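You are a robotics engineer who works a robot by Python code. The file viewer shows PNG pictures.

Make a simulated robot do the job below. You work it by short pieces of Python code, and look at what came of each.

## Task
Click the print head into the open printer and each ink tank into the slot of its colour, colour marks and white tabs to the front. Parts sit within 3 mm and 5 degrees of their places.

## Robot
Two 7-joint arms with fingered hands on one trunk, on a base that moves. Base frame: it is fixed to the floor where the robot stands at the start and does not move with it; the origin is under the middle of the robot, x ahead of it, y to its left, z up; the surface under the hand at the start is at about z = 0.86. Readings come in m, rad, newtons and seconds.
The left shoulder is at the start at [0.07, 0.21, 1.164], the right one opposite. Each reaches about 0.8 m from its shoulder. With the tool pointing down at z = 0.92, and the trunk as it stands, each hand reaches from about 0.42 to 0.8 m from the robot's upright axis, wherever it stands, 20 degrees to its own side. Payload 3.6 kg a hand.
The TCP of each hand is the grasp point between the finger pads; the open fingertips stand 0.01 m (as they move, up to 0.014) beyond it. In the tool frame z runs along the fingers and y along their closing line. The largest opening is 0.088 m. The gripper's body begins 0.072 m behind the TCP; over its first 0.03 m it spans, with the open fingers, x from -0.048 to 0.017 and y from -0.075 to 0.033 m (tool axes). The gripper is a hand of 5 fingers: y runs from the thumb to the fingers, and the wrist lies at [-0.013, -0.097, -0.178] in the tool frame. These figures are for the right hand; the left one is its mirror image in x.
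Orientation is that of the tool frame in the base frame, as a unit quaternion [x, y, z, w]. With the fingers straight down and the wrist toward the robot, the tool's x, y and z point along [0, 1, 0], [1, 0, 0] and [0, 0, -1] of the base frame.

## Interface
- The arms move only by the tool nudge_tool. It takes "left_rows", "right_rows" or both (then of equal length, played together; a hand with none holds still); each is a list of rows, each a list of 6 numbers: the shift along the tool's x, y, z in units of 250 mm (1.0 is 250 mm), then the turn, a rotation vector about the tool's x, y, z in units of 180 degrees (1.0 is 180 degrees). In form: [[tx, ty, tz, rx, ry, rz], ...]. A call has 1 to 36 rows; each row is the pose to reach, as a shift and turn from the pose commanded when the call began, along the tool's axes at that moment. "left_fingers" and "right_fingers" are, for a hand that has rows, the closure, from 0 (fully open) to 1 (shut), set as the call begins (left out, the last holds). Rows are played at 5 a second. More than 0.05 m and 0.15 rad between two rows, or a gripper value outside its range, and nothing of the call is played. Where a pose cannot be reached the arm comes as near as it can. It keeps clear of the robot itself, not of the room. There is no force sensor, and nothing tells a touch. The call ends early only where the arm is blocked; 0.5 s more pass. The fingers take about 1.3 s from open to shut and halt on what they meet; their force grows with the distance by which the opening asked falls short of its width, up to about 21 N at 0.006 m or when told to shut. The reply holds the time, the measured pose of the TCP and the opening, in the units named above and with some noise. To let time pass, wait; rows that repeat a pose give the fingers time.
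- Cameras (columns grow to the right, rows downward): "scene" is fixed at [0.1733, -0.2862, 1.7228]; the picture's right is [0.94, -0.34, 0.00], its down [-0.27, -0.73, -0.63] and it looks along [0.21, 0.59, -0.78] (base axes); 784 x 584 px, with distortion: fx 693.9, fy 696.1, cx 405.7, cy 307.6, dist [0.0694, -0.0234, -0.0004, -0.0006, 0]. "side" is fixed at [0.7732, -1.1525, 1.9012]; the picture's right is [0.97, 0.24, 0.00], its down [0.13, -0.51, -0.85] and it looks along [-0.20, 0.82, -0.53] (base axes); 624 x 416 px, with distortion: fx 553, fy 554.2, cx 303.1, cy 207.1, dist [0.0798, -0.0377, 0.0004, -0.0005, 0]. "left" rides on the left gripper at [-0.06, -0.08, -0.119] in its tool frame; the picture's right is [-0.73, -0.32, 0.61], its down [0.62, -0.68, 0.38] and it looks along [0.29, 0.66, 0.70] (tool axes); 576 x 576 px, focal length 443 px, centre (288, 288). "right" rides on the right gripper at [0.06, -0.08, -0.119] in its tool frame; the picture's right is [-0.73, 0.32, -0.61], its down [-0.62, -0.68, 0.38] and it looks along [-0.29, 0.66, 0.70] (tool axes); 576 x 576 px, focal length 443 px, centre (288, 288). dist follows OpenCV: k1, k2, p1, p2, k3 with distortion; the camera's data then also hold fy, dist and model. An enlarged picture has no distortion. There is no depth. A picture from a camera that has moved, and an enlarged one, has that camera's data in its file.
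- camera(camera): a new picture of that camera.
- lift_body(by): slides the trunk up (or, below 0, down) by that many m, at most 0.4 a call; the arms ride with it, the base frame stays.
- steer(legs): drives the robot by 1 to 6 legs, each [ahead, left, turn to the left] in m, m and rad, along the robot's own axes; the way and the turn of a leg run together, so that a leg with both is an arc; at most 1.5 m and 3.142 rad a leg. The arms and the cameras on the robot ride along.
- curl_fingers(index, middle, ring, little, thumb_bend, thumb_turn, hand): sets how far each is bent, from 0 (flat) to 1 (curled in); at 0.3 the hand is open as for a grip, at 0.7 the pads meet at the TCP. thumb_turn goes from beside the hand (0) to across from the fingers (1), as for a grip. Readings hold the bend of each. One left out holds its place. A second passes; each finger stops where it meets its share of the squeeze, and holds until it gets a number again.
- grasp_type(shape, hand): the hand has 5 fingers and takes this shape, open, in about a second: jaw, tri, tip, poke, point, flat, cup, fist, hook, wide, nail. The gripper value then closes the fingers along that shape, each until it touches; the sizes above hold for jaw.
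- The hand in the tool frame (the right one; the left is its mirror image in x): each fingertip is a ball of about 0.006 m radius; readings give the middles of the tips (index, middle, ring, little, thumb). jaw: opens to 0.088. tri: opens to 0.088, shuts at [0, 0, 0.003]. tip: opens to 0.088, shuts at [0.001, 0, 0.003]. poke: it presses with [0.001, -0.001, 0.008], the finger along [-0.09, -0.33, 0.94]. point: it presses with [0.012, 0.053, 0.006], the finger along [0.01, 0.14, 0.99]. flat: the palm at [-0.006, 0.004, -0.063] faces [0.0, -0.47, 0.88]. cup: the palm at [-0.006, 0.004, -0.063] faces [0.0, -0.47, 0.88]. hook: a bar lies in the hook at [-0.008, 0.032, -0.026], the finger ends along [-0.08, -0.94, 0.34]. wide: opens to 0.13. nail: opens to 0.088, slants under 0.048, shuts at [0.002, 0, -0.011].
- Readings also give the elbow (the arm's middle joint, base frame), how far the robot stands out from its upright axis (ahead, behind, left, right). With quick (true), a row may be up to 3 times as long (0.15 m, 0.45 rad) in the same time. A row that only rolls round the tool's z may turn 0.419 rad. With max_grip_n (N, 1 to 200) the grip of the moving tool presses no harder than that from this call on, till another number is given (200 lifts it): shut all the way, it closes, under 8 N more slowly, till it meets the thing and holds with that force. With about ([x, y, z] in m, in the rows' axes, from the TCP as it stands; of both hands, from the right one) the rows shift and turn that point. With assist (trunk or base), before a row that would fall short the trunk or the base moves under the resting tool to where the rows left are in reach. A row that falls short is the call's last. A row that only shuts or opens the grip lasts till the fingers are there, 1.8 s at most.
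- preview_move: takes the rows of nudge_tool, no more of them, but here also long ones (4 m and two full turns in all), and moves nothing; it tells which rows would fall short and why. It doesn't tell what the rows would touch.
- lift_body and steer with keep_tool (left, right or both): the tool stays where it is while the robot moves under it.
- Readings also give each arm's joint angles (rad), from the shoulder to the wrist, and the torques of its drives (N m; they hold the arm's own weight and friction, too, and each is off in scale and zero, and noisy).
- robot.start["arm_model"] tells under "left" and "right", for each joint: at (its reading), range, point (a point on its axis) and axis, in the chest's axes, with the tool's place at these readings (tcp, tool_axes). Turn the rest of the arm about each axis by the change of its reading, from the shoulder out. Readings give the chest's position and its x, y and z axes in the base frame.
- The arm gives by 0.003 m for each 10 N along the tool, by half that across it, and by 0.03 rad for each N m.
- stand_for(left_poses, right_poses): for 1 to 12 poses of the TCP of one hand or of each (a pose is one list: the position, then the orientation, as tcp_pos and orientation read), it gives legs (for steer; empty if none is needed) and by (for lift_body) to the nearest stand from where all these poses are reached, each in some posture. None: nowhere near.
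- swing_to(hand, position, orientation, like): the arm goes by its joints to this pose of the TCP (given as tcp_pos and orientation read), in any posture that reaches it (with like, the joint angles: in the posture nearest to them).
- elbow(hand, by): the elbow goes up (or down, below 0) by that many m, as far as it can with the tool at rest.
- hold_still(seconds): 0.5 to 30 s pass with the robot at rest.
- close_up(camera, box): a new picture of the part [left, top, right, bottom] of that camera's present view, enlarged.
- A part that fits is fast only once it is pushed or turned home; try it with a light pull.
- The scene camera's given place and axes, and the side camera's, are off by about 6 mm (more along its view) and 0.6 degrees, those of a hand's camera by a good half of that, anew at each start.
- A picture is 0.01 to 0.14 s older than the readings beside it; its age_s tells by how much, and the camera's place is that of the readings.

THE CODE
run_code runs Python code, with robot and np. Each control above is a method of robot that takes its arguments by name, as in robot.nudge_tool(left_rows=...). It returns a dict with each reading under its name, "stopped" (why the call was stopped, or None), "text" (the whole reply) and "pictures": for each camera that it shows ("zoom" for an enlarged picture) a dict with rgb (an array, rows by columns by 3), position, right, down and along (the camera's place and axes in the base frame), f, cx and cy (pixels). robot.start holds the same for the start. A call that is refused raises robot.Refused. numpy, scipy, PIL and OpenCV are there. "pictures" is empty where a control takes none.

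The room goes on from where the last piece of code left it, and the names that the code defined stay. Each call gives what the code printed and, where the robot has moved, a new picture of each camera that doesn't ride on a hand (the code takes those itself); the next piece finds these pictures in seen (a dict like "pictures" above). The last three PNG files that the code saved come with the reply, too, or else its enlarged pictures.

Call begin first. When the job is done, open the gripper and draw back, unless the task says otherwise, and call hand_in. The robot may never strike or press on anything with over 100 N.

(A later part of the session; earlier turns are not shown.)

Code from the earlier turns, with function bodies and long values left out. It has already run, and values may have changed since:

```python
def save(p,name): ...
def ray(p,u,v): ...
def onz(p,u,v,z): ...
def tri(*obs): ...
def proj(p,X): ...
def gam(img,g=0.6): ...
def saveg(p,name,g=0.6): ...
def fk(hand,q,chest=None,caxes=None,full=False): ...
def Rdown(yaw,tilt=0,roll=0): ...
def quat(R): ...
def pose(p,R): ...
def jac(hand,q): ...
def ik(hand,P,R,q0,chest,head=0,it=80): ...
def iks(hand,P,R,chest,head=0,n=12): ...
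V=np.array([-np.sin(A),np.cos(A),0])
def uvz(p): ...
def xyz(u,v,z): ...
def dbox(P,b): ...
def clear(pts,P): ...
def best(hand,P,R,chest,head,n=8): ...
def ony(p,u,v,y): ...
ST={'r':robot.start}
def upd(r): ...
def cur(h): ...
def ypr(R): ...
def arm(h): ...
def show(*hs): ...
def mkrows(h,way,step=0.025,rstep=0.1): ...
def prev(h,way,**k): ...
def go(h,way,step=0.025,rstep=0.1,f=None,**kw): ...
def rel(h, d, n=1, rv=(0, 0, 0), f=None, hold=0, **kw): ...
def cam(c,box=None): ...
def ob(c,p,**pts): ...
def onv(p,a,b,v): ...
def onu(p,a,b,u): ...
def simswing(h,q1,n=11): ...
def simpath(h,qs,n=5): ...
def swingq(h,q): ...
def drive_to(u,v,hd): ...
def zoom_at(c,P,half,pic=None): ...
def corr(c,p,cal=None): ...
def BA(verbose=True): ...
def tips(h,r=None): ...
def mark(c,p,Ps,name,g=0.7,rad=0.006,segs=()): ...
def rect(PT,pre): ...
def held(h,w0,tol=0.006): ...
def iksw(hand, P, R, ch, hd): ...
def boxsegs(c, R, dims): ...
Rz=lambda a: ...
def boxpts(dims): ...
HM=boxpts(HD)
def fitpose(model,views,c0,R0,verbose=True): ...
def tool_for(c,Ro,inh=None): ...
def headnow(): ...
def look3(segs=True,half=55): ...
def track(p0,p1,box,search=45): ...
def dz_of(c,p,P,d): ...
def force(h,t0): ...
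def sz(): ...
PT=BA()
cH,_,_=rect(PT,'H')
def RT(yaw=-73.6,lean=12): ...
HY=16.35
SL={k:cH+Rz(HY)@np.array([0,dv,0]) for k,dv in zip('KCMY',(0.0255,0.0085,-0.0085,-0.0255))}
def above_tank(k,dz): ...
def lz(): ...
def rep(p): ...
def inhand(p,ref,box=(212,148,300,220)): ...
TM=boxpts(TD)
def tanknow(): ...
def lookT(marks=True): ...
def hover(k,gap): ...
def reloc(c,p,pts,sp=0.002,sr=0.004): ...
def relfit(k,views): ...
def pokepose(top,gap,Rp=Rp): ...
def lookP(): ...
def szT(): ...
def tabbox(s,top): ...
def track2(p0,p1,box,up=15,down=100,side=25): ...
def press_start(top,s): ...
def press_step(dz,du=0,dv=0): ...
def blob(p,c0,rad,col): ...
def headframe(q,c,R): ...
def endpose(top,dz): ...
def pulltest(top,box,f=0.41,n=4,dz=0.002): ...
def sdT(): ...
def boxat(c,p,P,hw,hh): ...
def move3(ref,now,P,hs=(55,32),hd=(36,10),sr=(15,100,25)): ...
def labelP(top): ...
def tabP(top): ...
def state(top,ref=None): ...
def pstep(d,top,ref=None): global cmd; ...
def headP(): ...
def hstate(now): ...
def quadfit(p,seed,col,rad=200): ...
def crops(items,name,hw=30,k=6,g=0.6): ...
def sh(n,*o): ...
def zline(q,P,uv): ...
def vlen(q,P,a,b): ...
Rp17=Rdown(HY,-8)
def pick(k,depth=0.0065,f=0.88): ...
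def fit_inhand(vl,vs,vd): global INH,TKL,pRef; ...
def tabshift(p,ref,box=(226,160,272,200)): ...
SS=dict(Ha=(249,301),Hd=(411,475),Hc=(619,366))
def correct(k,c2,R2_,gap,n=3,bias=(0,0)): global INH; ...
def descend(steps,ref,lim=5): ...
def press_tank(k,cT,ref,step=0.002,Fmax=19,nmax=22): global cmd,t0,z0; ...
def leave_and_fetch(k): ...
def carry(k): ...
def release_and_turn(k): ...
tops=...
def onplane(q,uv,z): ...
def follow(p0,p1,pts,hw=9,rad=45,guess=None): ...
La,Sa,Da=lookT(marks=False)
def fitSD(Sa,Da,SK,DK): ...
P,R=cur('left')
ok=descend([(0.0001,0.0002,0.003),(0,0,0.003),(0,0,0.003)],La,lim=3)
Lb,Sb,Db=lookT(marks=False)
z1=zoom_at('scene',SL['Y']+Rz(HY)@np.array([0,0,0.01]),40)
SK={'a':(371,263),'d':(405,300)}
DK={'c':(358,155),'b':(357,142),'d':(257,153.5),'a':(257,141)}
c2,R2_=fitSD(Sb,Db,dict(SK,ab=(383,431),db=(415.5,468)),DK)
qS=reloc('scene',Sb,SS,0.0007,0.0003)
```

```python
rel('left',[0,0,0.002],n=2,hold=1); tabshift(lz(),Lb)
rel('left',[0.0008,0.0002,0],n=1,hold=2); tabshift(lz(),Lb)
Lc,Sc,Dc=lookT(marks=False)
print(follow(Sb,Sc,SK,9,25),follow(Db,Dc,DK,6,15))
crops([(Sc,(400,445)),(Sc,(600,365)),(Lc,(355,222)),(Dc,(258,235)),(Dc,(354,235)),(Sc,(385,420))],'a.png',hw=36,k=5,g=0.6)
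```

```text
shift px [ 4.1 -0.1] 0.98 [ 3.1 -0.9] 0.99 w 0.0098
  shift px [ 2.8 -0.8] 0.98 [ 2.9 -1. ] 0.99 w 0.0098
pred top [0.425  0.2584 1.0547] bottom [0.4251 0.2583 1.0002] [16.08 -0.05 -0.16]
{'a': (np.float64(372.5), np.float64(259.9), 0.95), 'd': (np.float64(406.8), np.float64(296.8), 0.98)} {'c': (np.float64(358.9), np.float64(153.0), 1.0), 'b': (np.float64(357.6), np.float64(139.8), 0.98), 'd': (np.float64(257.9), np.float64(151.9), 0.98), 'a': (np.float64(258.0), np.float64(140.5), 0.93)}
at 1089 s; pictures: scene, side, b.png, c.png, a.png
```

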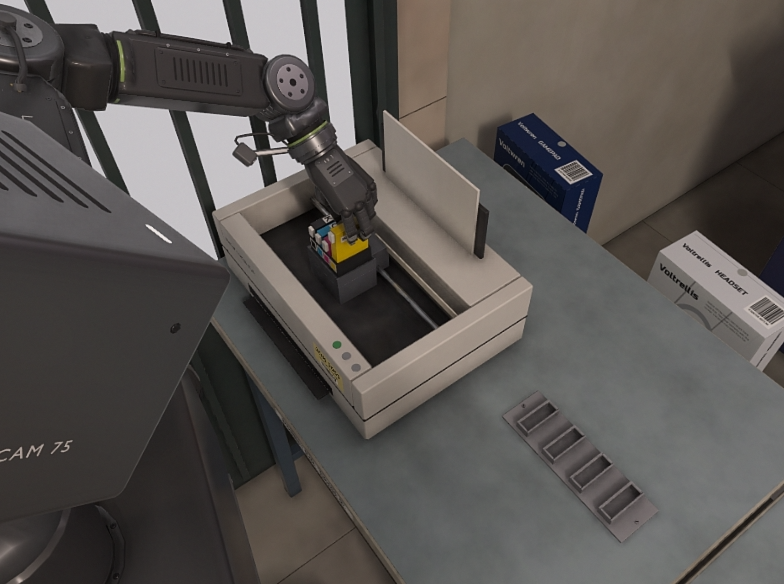

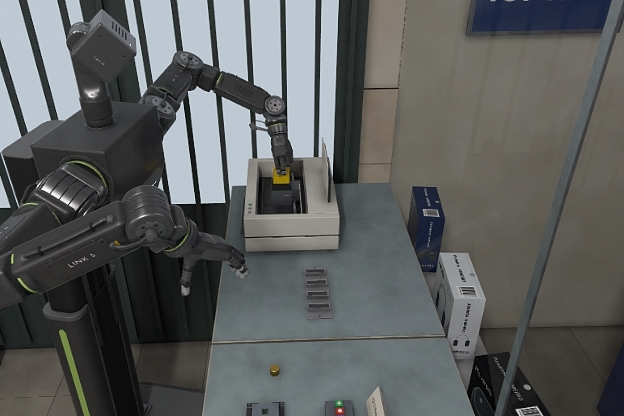

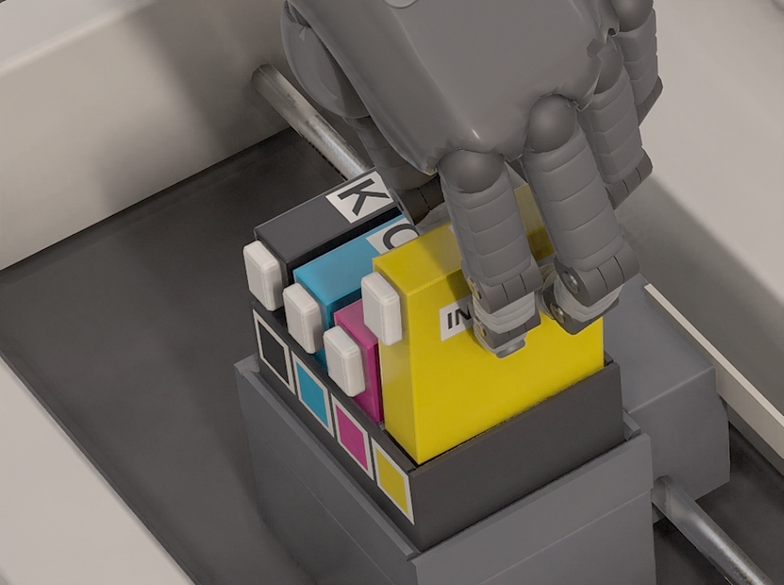

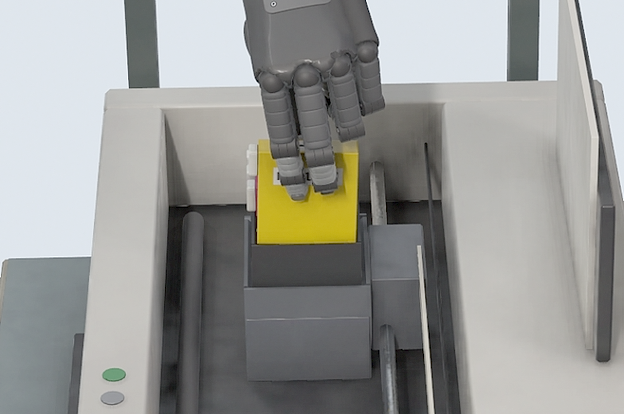

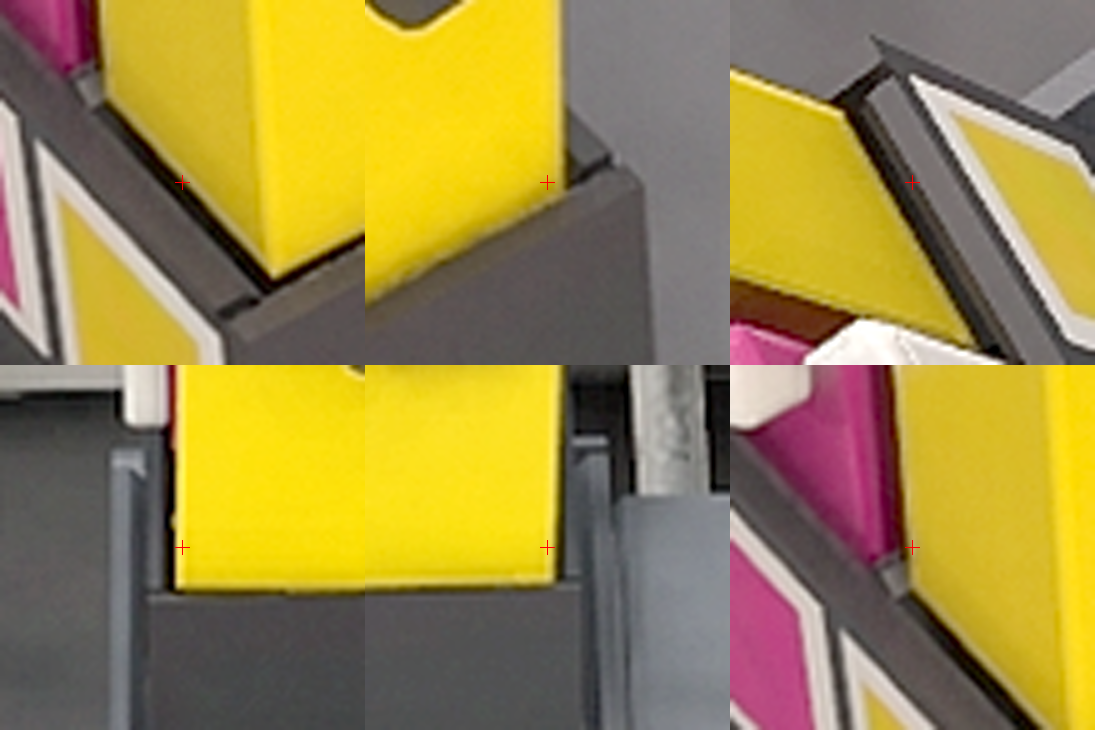

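```python
rel('left',[0,0.0001,-0.003],n=3,hold=1); p=lz(); d,s=track(Lc,p,(215,160,260,200),25); print(d.round(1),s)
if np.linalg.norm(d)<4:
    rel('left',[-0.0014,0.0003,-0.002],n=3,rv=(0,-1.8,0),hold=1); p=lz(); d,s=track(Lc,p,(215,160,260,200),25); print(d.round(1),s)
print('thumb',uvz(tips('left')[4]))
Ld,Sd,Dd=lookT(marks=False)
print(follow(Sb,Sd,SK,9,25),follow(Db,Dd,DK,6,15))
```

```text
[0.1 0. ] 0.957282543182373
[-0.1  0.1] 0.9625917673110962
thumb [0.422  0.2724 1.035 ]
pred top [0.4213 0.2601 1.0497] bottom [0.423  0.2598 0.9952] [16.09 -1.77 -0.34]
{'a': (np.float64(367.4), np.float64(276.7), 0.96), 'd': (np.float64(401.2), np.float64(313.4), 0.97)} {'c': (np.float64(356.4), np.float64(158.7), 0.97), 'b': (np.float64(354.8), np.float64(145.6), 0.94), 'd': (np.float64(255.8), np.float64(168.5), 0.94), 'a': (np.float64(255.6), np.float64(145.3), 0.61)}
at 1097 s; pictures: scene, side, a.png, b.png, c.png
```

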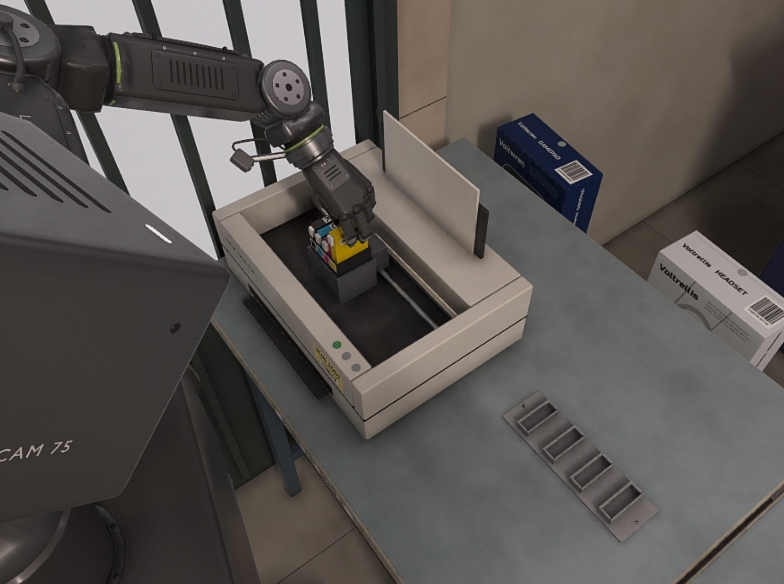

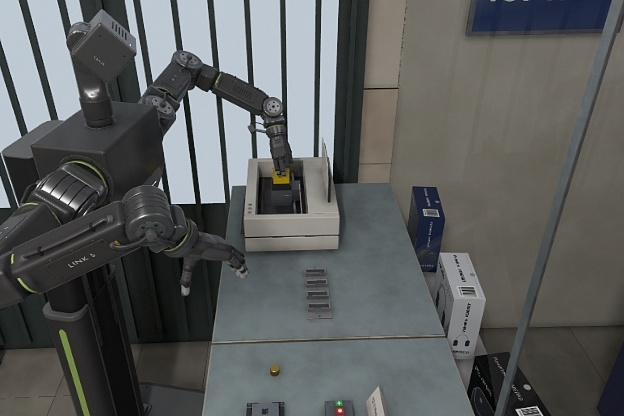

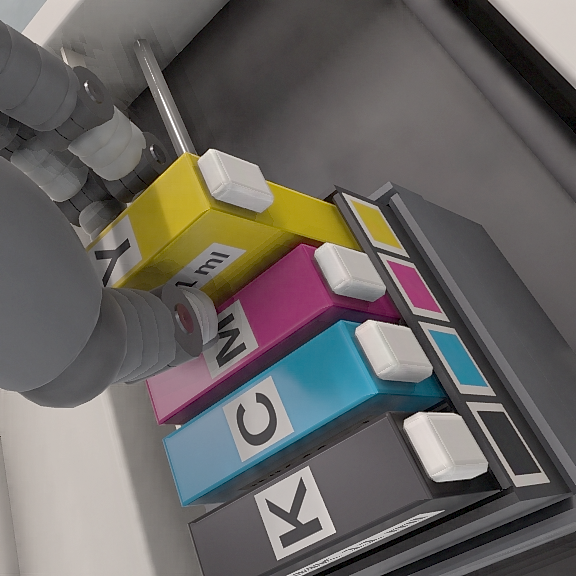

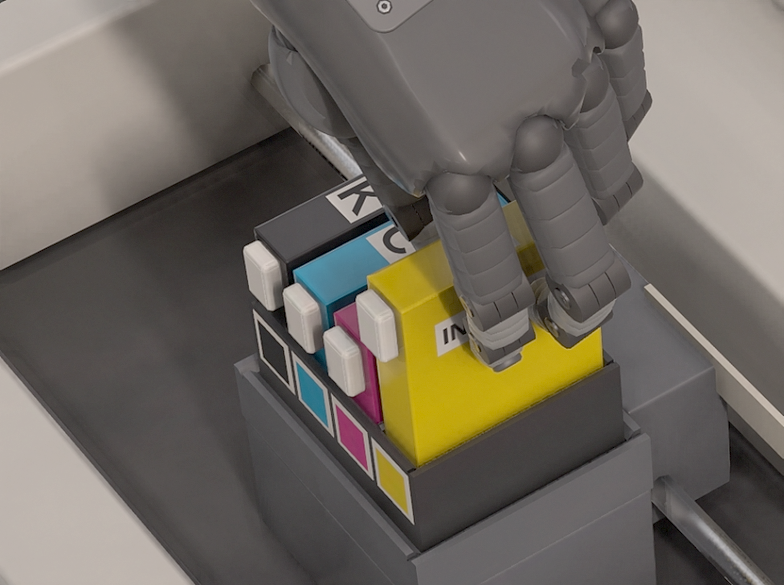

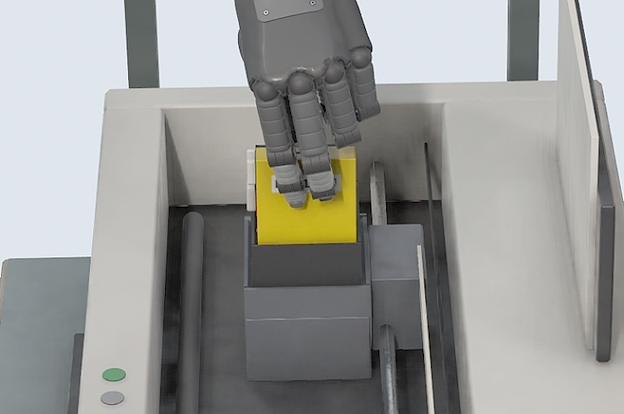

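```python
rel('left',[-0.0002,0,-0.0025],n=3,hold=1); p=lz(); d,s=track(Lc,p,(215,160,260,200),25); print(d.round(1),s,'thumb',uvz(tips('left')[4]))
rel('left',[0,0,0],f=0.68,hold=3)
saveg(szT(),'b.png',0.6); saveg(lz(),'a.png',0.6); saveg(sdT(),'c.png',0.6)
```

```text
[1.  1.9] 0.9502395391464233 thumb [0.4228 0.2739 1.0338]
at 1105 s; pictures: scene, side, b.png, a.png, c.png
```

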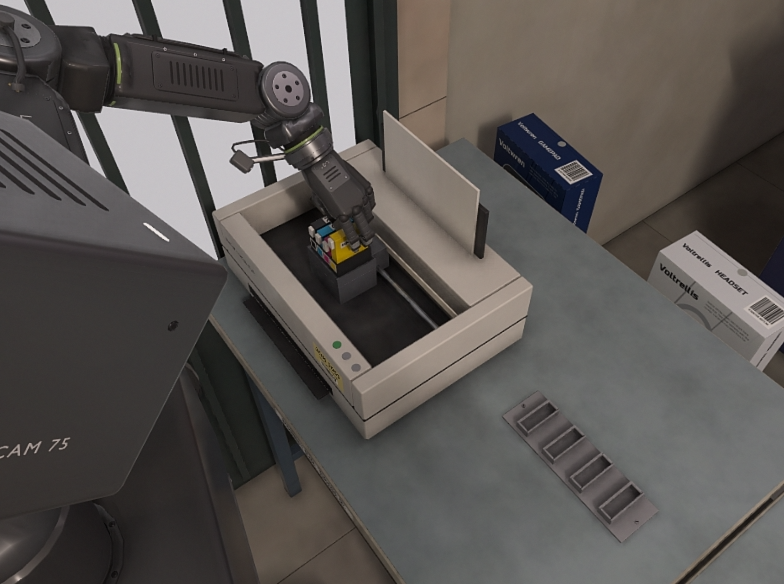

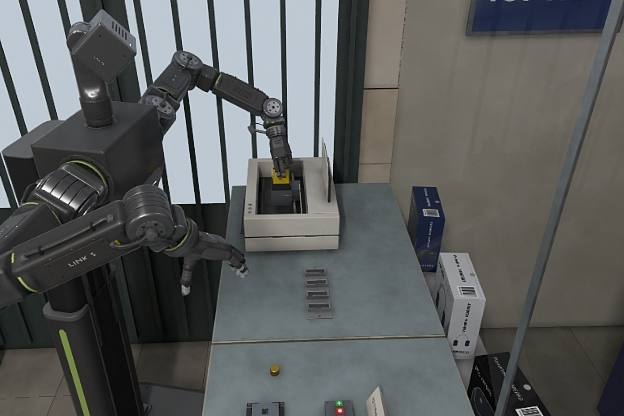

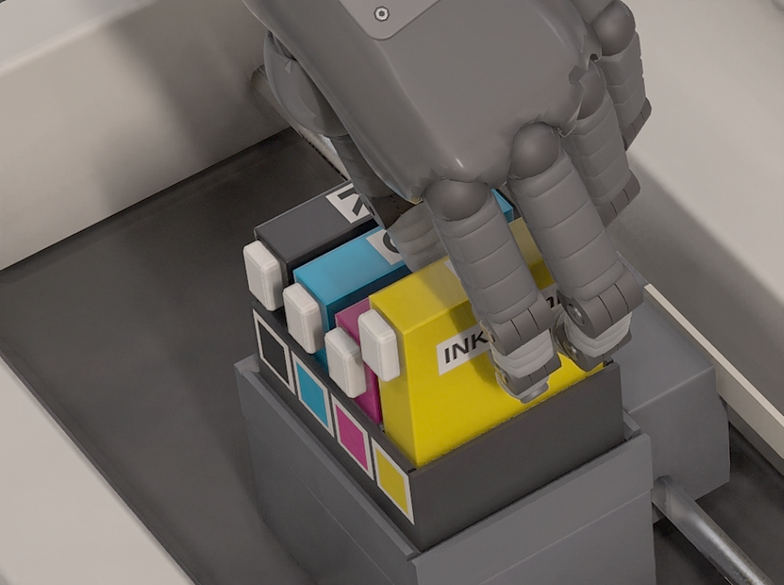

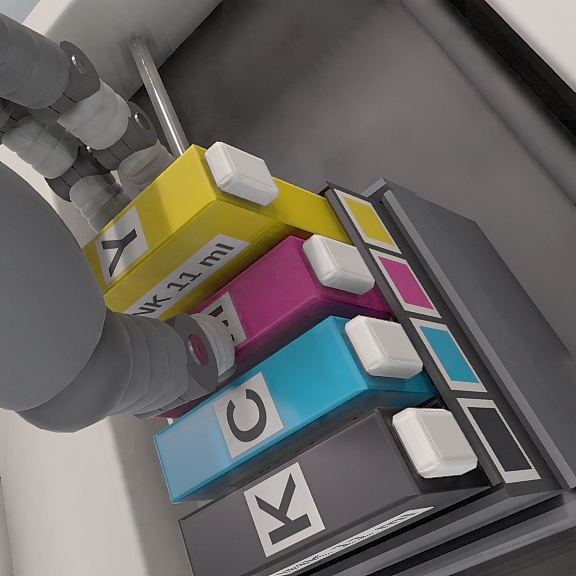

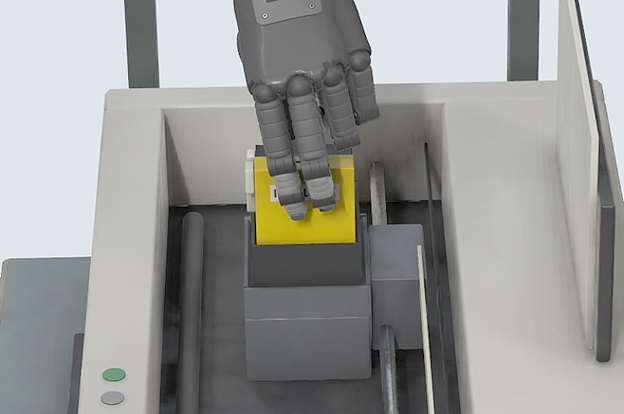

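```python
Lp,Sp,Dp=release_and_turn('Y')
```

```text
left uvz [0.4211 0.2579 1.0846] ypr [16.29 -7.89  0.18] w 0.0001 elb [0.067 0.363 1.399] q [ 0.85  2.07 -1.36  2.27  0.69 -0.44  1.16] {'paper': 0.144, 'printer': 0.126, 'wall': 0.083, 'table': 0.256}
t 1117.4 base [-0.003, -0.1291, 0.048] chest [0.0012, -0.1255, 1.3146]
at 1120 s; pictures: scene, side, a.png, b.png, c.png
```

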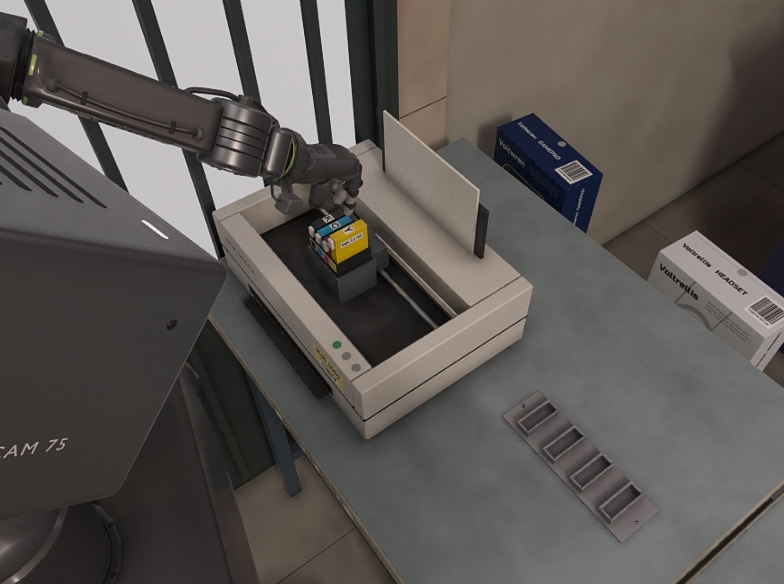

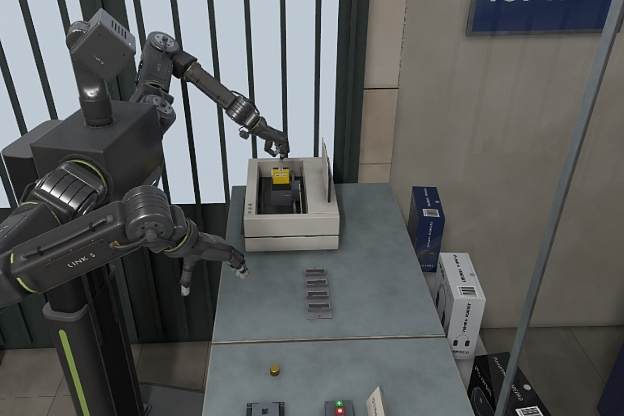

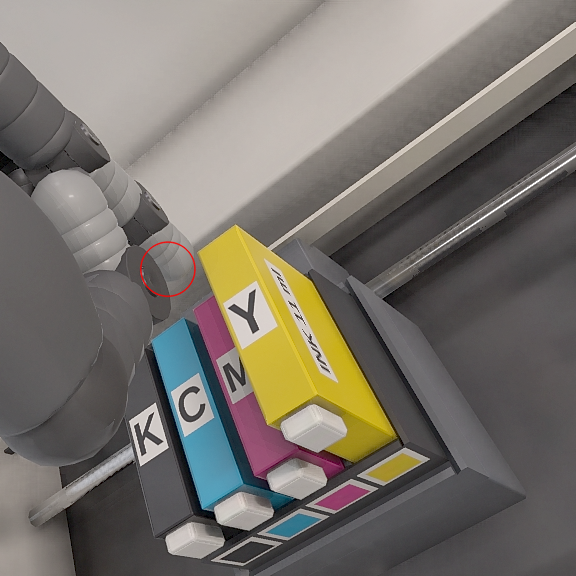

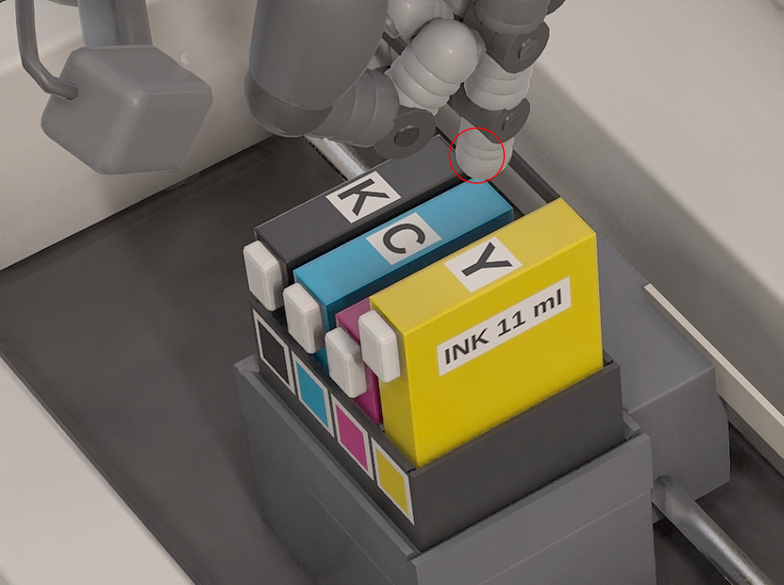

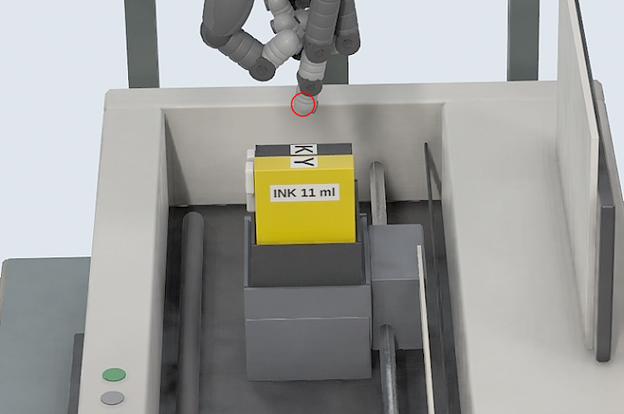

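```python
cT,RT_=fitpose(TM,[('scene',Sp,dict(a=(369,295),b=(560,198),c=(596,234),d=(404,333)),1),('side',Dp,dict(a=(254.5,156.5),b=(352.5,154.5),c=(354,168),d=(255,170)),0.6)],SL['Y']+[0,0,0.04],Rz(HY))
press_tank('Y',cT+0.0008*V,(Sp,Dp))
a,b=szT(),sdT(); saveg(a,'b.png',0.6); saveg(b,'c.png',0.6); saveg(lz(),'a.png',0.6); print(hstate((a,b)))
```

```text
fit [0.422  0.2571 1.0475] yaw,pitch,roll [16.77  0.69  2.14] res mm [ 0.   0.1  0.1 -0.1 -0.  -0.1  0.   0.  -0.1 -0.1  0.2  0.2  0.   0.2 -0.2 -0.1]
tip [0.4245 0.2597 1.0572] top [0.4221 0.2585 1.0475]
cmd -2 lag -0.0 label [-0. -0.  0.] top 1.0475 0.99 F [ 0.5  0.2 -0.3] tip [0.4241 0.2573 1.0552]
cmd -4 lag 0.2 label [ 0.04  0.   -0.22] top 1.0472 0.95 F [ 1.5  0.2 -1.5] tip [0.4228 0.2584 1.0534]
cmd -6 lag 1.1 label [-0.34 -0.01 -1.81] top 1.0456 0.94 F [-0.7  0.5 -1.2] tip [0.4234 0.2592 1.0523]
cmd -8 lag 1.2 label [-0.64 -0.04 -3.68] top 1.0438 0.95 F [ 1.2 -0.  -3.5] tip [0.4228 0.26   1.0495]
cmd -10 lag 0.2 label [ 0.44 -0.03 -5.14] top 1.0423 0.93 F [ 0.8 -0.1 -2.4] tip [0.4239 0.258  1.047 ]
cmd -12 lag -0.2 label [ 1.48  0.37 -7.13] top 1.0403 0.91 F [-0.   0.1 -2.7] tip [0.427  0.2606 1.045 ]
cmd -14 lag 1.6 label [ 1.32  0.24 -7.84] top 1.0396 0.92 F [-1.  -0.5 -3.2] tip [0.428  0.2601 1.0448]
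cmd -16 lag 3.3 label [ 1.42  0.16 -7.88] top 1.0396 0.92 F [-0.2 -0.2 -7.6] tip [0.4268 0.2583 1.0433]
cmd -18 lag 5.6 label [ 1.51  0.12 -8.23] top 1.0392 0.91 F [ -1.5  -0.6 -11.3] tip [0.4252 0.2601 1.0442]
cmd -20 lag 6.1 label [  1.42   0.34 -10.13] top 1.0373 0.92 F [  1.5  -1.5 -17. ] tip [0.4245 0.26   1.0427]
cmd -22 lag 1.9 label [  1.06   0.66 -15.15] top 1.0323 0.91 F [ 1.4 -0.9 -9.3] tip [0.4259 0.2601 1.0365]
cmd -24 lag 3.4 label [  1.09   0.51 -15.84] top 1.0316 0.86 F [  2.   -1.8 -11.5] tip [0.426  0.2599 1.036 ]
cmd -26 lag 3.7 label [  1.11   0.7  -17.84] top 1.0296 0.85 F [  2.2  -1.3 -11. ] tip [0.425  0.2596 1.0343]
cmd -28 lag 4.0 label [  1.19   0.79 -19.77] top 1.0277 0.83 F [  2.   -1.4 -10.5] tip [0.4249 0.2597 1.0326]
cmd -30 lag 4.9 label [  0.47   0.64 -20.68] top 1.0268 0.82 F [  2.1  -2.3 -14.6] tip [0.4248 0.2607 1.0315]
cmd -32 lag 6.0 label [  0.48   0.65 -20.9 ] top 1.0266 0.8 F [  0.1  -3.3 -17.7] tip [0.4239 0.2595 1.0306]
cmd -34 lag 8.0 label [  0.45   0.62 -20.92] top 1.0265 0.81 F [  3.8  -3.4 -25.5] tip [0.4239 0.2595 1.0306]
[(array([-0.43, -0.23]), 0.9), (array([ 0.04, -0.03]), 0.81)]
at 1169 s; pictures: scene, side, b.png, c.png, a.png
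```

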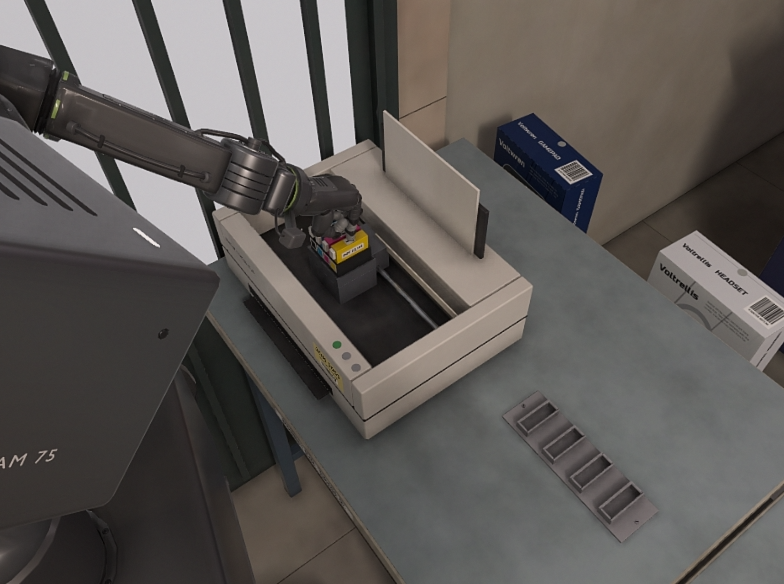

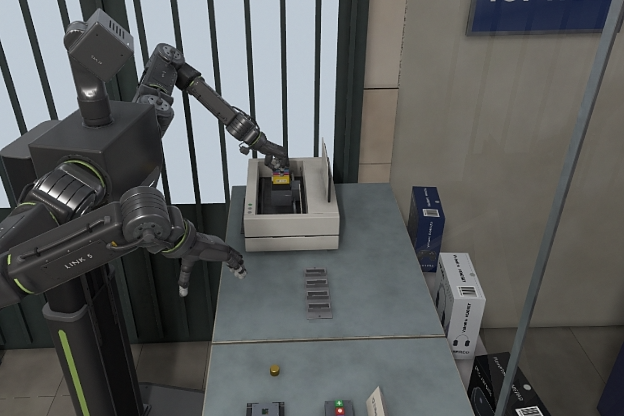

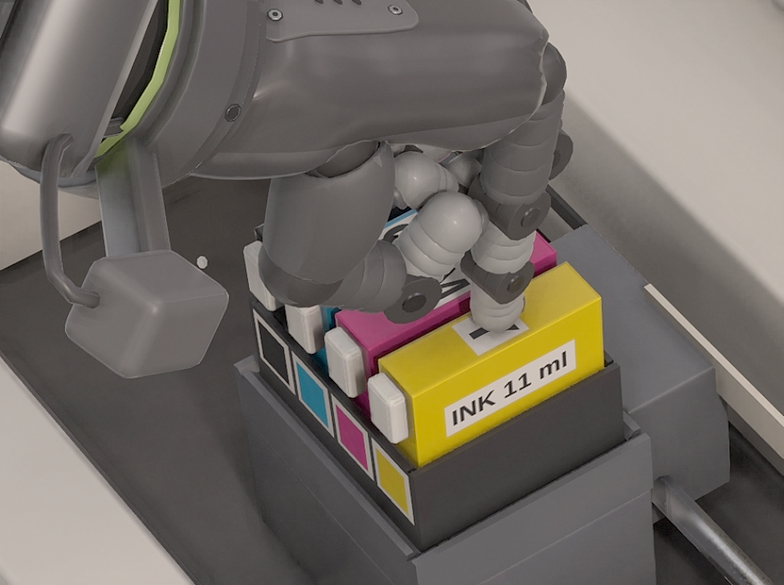

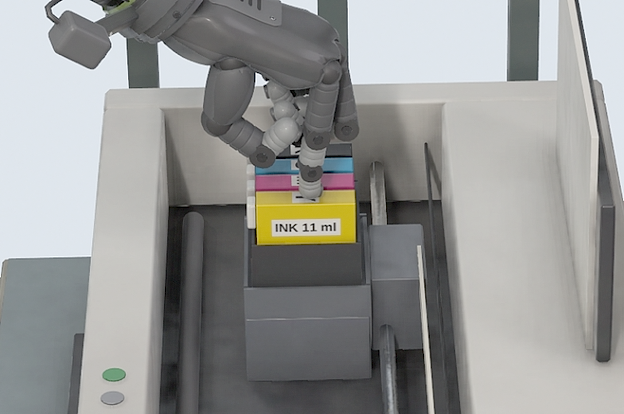

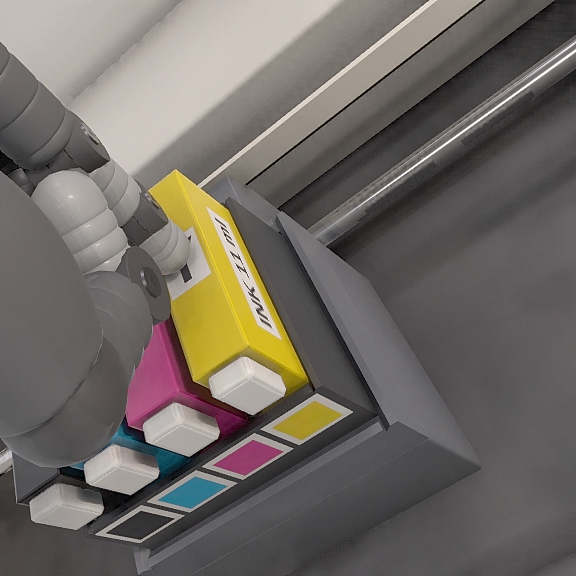

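```python
rel('left',[0,0,0.014],n=5); rel('left',[0,0,0.05],n=4)
go('left',[(xyz(0.40,0.26,1.11),Rp17)],step=0.02); show('left')
Lf=lz(); Sf,Df=szT(),sdT(); print(hstate((Sf,Df)))
saveg(Lf,'a.png',0.6); saveg(Sf,'b.png',0.6); saveg(Df,'c.png',0.6)
```

```text
left uvz [0.4001 0.2608 1.1104] ypr [16.46 -8.05  0.15] w 0.0001 elb [0.043 0.35  1.428] q [ 0.81  2.2  -1.31  2.33  0.76 -0.39  1.12] {'paper': 0.17, 'printer': 0.152, 'wall': 0.096, 'table': 0.282}
t 1175.5 base [-0.003, -0.1291, 0.048] chest [0.002, -0.1251, 1.3157]
[(array([-0.36, -0.24]), 0.92), (array([ 0.03, -0.02]), 0.81)]
at 1178 s; pictures: scene, side, a.png, b.png, c.png
```

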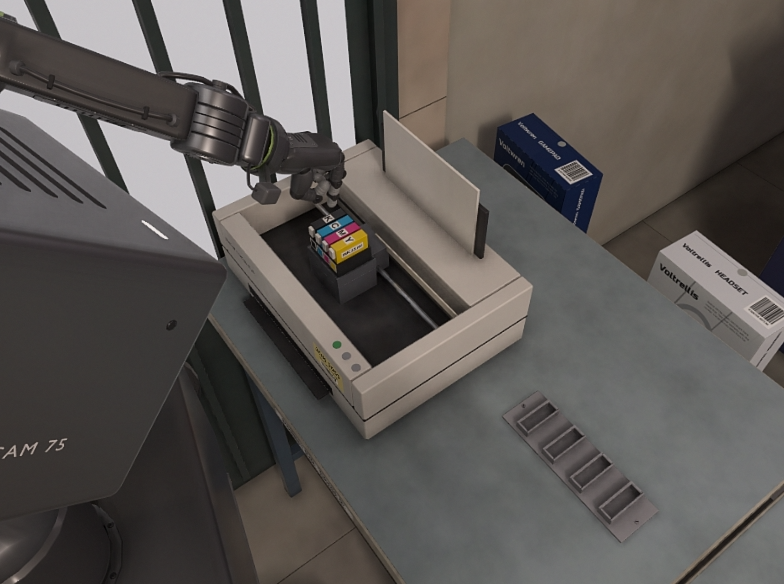

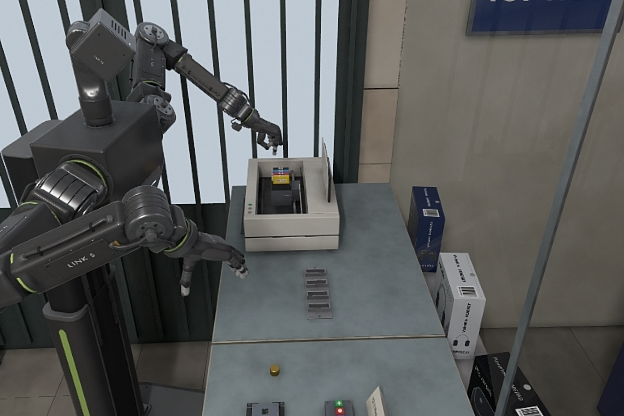

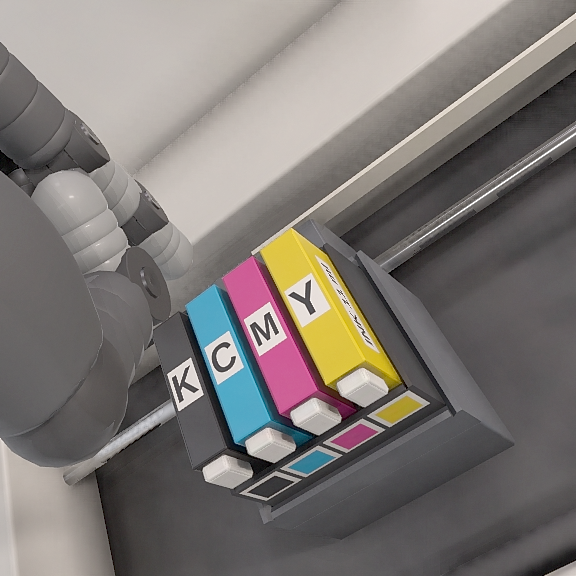

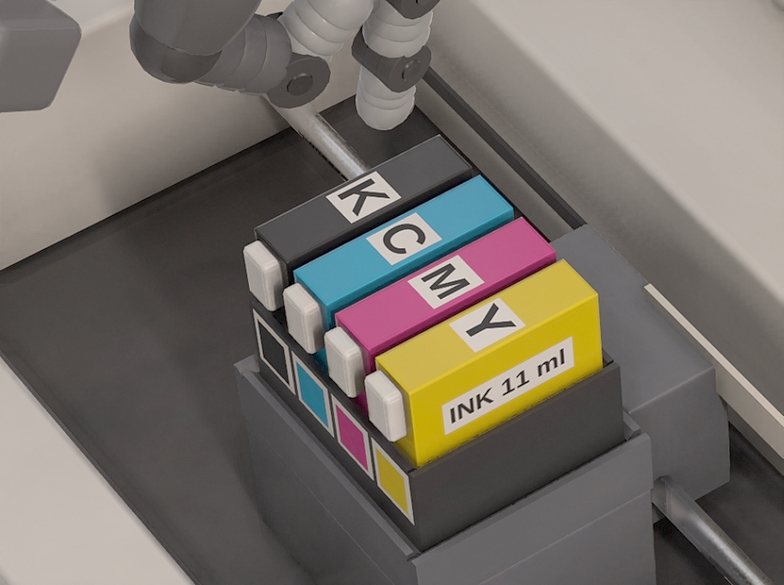

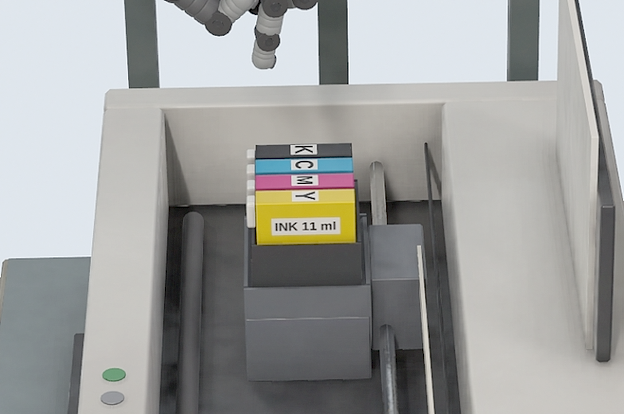

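```python
print({k:v for k,v in HM.items()})
for k in ['ca','cb','cc','cd','cab','cbb','ccb','cdb','Ha','Hb','Hc','Hd','g1','g2','g3','g4']: print(k,((Rz(HY).T@(PT[k]-cH))*1000).round(1),round(PT[k][2],4))
tS={'K':tops['K'],'C':tops['C'],'M':tops['M'],'Y':dict(a=(375,355),b=(565,259),c=(599,293),d=(409,392))}
tD={'K':dict(a=(255,145),b=(351.5,143)),'C':dict(a=(255,160),b=(352.5,158)),'M':dict(a=(255.5,176),b=(353,173.5)),'Y':dict(a=(256,191.5),b=(354,189),c=(355,202.5),d=(256.5,205))}
tL={'K':dict(c=(180,311),d=(226,448),a=(192,470)),'C':dict(b=(185,304),c=(214,284),d=(268,423),a=(234,444)),'M':dict(b=(222,277),c=(252,256),d=(316,393),a=(280,416)),'Y':dict(b=(261,249),c=(293,227),d=(364,361),a=(328,385))}
for k in 'KCMY':
    c_,R_=fitpose(TM,[('scene',Sf,tS[k],1),('side',Df,tD[k],0.6)],SL[k]+[0,0,0.023],Rz(HY)); print(k,((Rz(HY).T@(c_-SL[k]))*1000).round(1))
```

```text
{'a': array([-0.0291,  0.0355,  0.    ]), 'ab': array([-0.0291,  0.0355, -0.0402]), 'b': array([0.0291, 0.0355, 0.    ]), 'bb': array([ 0.0291,  0.0355, -0.0402]), 'c': array([ 0.0291, -0.0355,  0.    ]), 'cb': array([ 0.0291, -0.0355, -0.0402]), 'd': array([-0.0291, -0.0355,  0.    ]), 'db': array([-0.0291, -0.0355, -0.0402])}
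ca [-33.4  39.3 -23.5] 0.9795
cb [ 33.6  39.4 -23.5] 0.9795
cc [ 33.6 -40.4 -23.8] 0.9792
cd [-33.4 -40.5 -23.5] 0.9794
cab [-32.7  38.8 -81. ] 0.9219
cbb [ 33.6  39.4 -81.3] 0.9217
ccb [ 33.4 -39.3 -82.3] 0.9207
cdb [-32.4 -39.7 -81.3] 0.9216
Ha [-28.9  35.5  -0.2] 1.0027
Hb [28.9 35.1  0. ] 1.003
Hc [ 29.2 -35.2  -0.3] 1.0026
Hd [-29.3 -35.4   0.5] 1.0035
g1 [  9.4  24.5 -41.6] 0.9613
g2 [ 21.   24.3 -41.3] 0.9617
g3 [ 22.  -25.2 -43. ] 0.9599
g4 [  9.  -25.5 -40.8] 0.9622
fit [0.4229 0.3102 1.0268] yaw,pitch,roll [16.97  0.26 -0.02] res mm [-0.1  0.  -0.1  0.2  0.2 -0.1 -0.   0.1  0.2 -0.2  0.1 -0.1]
K [ 0.2  0.2 23.9]
fit [0.4227 0.293  1.0268] yaw,pitch,roll [16.71  0.14 -0.08] res mm [ 0.1  0.  -0.1  0.1  0.  -0.  -0.1  0.1  0.2 -0.1 -0.  -0.1]
C [ 0.2 -0.  23.8]
fit [0.4227 0.2762 1.0264] yaw,pitch,roll [16.76  0.07  0.38] res mm [ 0.1  0.2 -0.1  0.2  0.1 -0.  -0.1  0.1  0.2 -0.3  0.2 -0.2]
M [ 0.4  0.2 23.4]
fit [0.4227 0.2589 1.0261] yaw,pitch,roll [15.79 -0.16  0.59] res mm [ 0.1  0.2 -0.1 -0.1 -0.1  0.2 -0.1  0.2  0.2 -0.2  0.3  0.1  0.1 -0.1 -0.  -0.4]
Y [ 0.6 -0.1 23.2]
at 1178 s; pictures: none, as the robot has not moved
```

```python
r=upd(robot.grasp_type(shape='tip',hand='left'))
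TOP={k:SL[k]+Rz(HY)@np.array([0.0003,0,0.0236]) for k in 'KCMY'}
go('left',[endpose(TOP['M'],0.06)],f=0.2,step=0.02); go('left',[endpose(TOP['M'],0.018)],step=0.01); show('left'); print(ST['r']['left_fingertips'])
print([(uvz(t-TOP['M'])*1000).round(1) for t in tips('left')])
saveg(lz(),'a.png',0.6); saveg(szT(),'b.png',0.6); saveg(sdT(),'c.png',0.6)
```

```text
left uvz [0.4221 0.2761 1.0449] ypr [16.26  0.16  0.02] w 0.0687 elb [0.104 0.361 1.406] q [ 0.59  2.   -1.23  2.13  0.85 -0.38  1.06] {'paper': 0.129, 'printer': 0.095, 'wall': 0.086, 'table': 0.225}
t 1184.1 base [-0.003, -0.1291, 0.048] chest [0.0023, -0.1248, 1.3157]
[[0.0002, 0.0413, 0.003], [0.0071, -0.0031, -0.0385], [0.0213, -0.006, -0.0469], [0.0313, -0.0061, -0.0521], [-0.0005, -0.0419, 0.0026]]
[array([40.8, -0.3, 15.2]), array([-3.4,  7.2, 56.9]), array([-6.1, 21.4, 65.3]), array([-6.1, 31.4, 70.5]), array([-42.4,   0.1,  15.9])]
at 1187 s; pictures: scene, side, a.png, b.png, c.png
```

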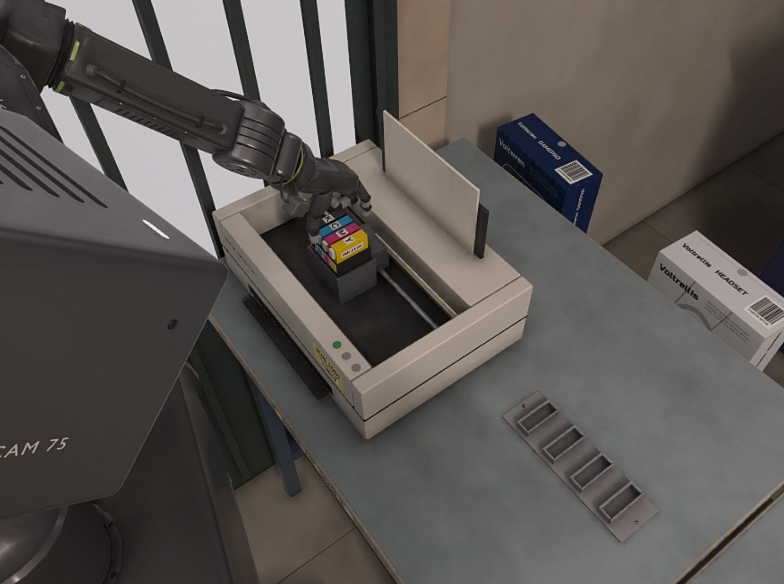

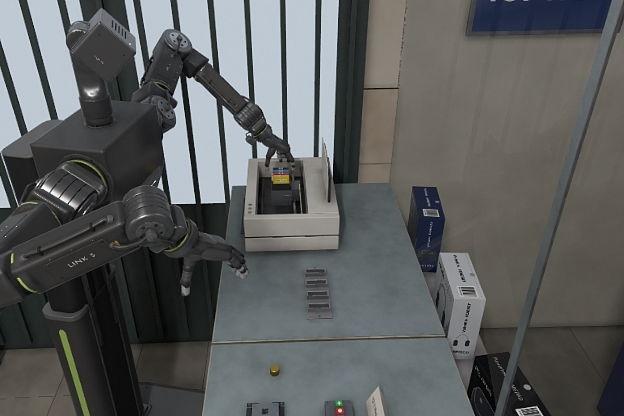

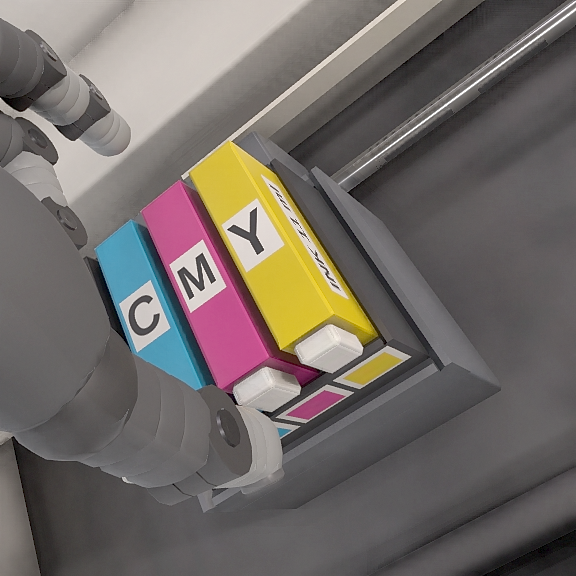

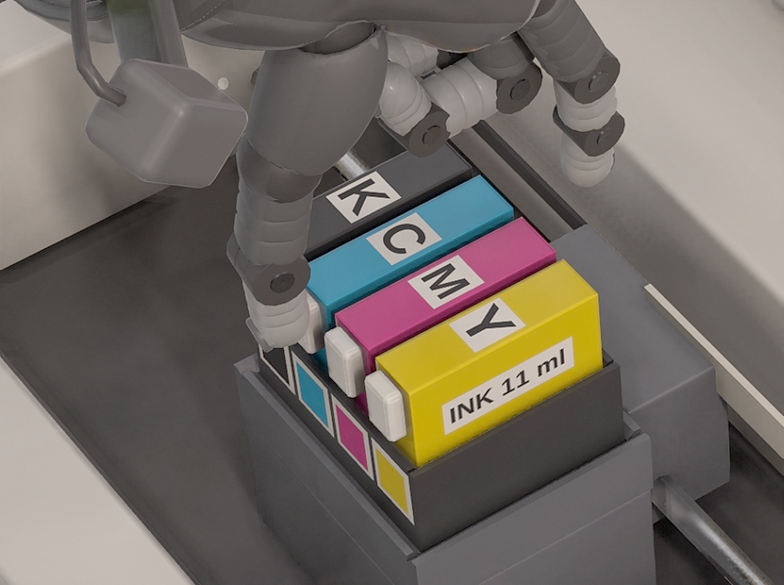

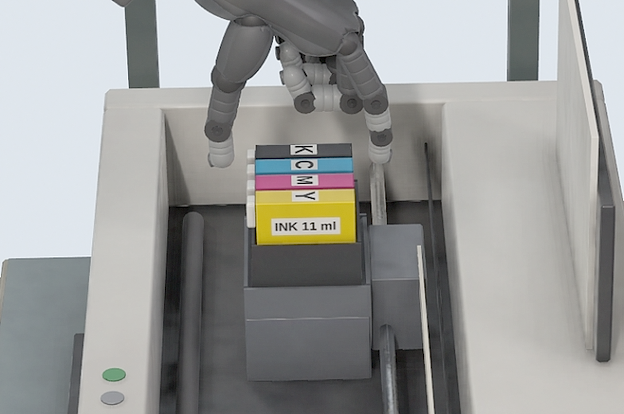

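```python
def pull2(k,f=0.41,n=3,dz=0.0015,Fl=4.5):
    top=TOP[k]; s0=szT(); box=boxat('scene',s0,top,20,20)
    rel('left',[0,0,0],f=f,hold=5); t0=np.array(ST['r']['left_joint torques']); z0=cur('left')[0][2]; cmd=0
    for i in range(n+1):
        if i: rel('left',[0,0,dz],n=2,hold=2); cmd+=dz
        s=szT(); d,sc=track(s0,s,box,25); h,lat=dz_of('scene',s,top,d); F=force('left',t0)
        print(k,'cmd %.1f tcp dz %.1f tank dz %.2f lat %.2f sc %.2f'%(cmd*1000,(cur('left')[0][2]-z0)*1000,h,lat,sc),'F',F,'w',ST['r']['left_gripper_width'],'head',hstate((s,))[0])
        if F[2]>Fl or h>1.5: break
    return s
go('left',[endpose(TOP['M'],-0.004)],step=0.006); show('left')
s=pull2('M'); saveg(s,'b.png',0.6); saveg(lz(),'a.png',0.6)
```

```text
left uvz [0.4188 0.2755 1.0217] ypr [16.26 -0.3  -0.21] w 0.0687 elb [0.112 0.367 1.389] q [ 0.65  1.95 -1.33  2.11  0.72 -0.38  1.13] {'paper': 0.131, 'printer': 0.072, 'wall': 0.081, 'table': 0.202}
t 1190.3 base [-0.003, -0.1291, 0.048] chest [0.0024, -0.1247, 1.3157]
M cmd 0.0 tcp dz 0.0 tank dz 0.04 lat 0.26 sc 0.98 F [0. 0. 0.] w 0.0547 head (array([ 0.05, -0.11]), 0.92)
M cmd 1.5 tcp dz 1.6 tank dz 0.32 lat 0.04 sc 0.97 F [ 1.5 -0.1  1. ] w 0.0529 head (array([ 0.04, -0.1 ]), 0.92)
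M cmd 3.0 tcp dz 1.4 tank dz 0.32 lat 0.46 sc 0.98 F [ 0.7 -0.4  2.5] w 0.0542 head (array([ 0.04, -0.09]), 0.93)
M cmd 4.5 tcp dz 3.3 tank dz 0.65 lat 0.30 sc 0.96 F [-0.8 -0.4  6.2] w 0.0533 head (array([ 0.04, -0.09]), 0.93)
at 1203 s; pictures: scene, side, b.png, a.png
```

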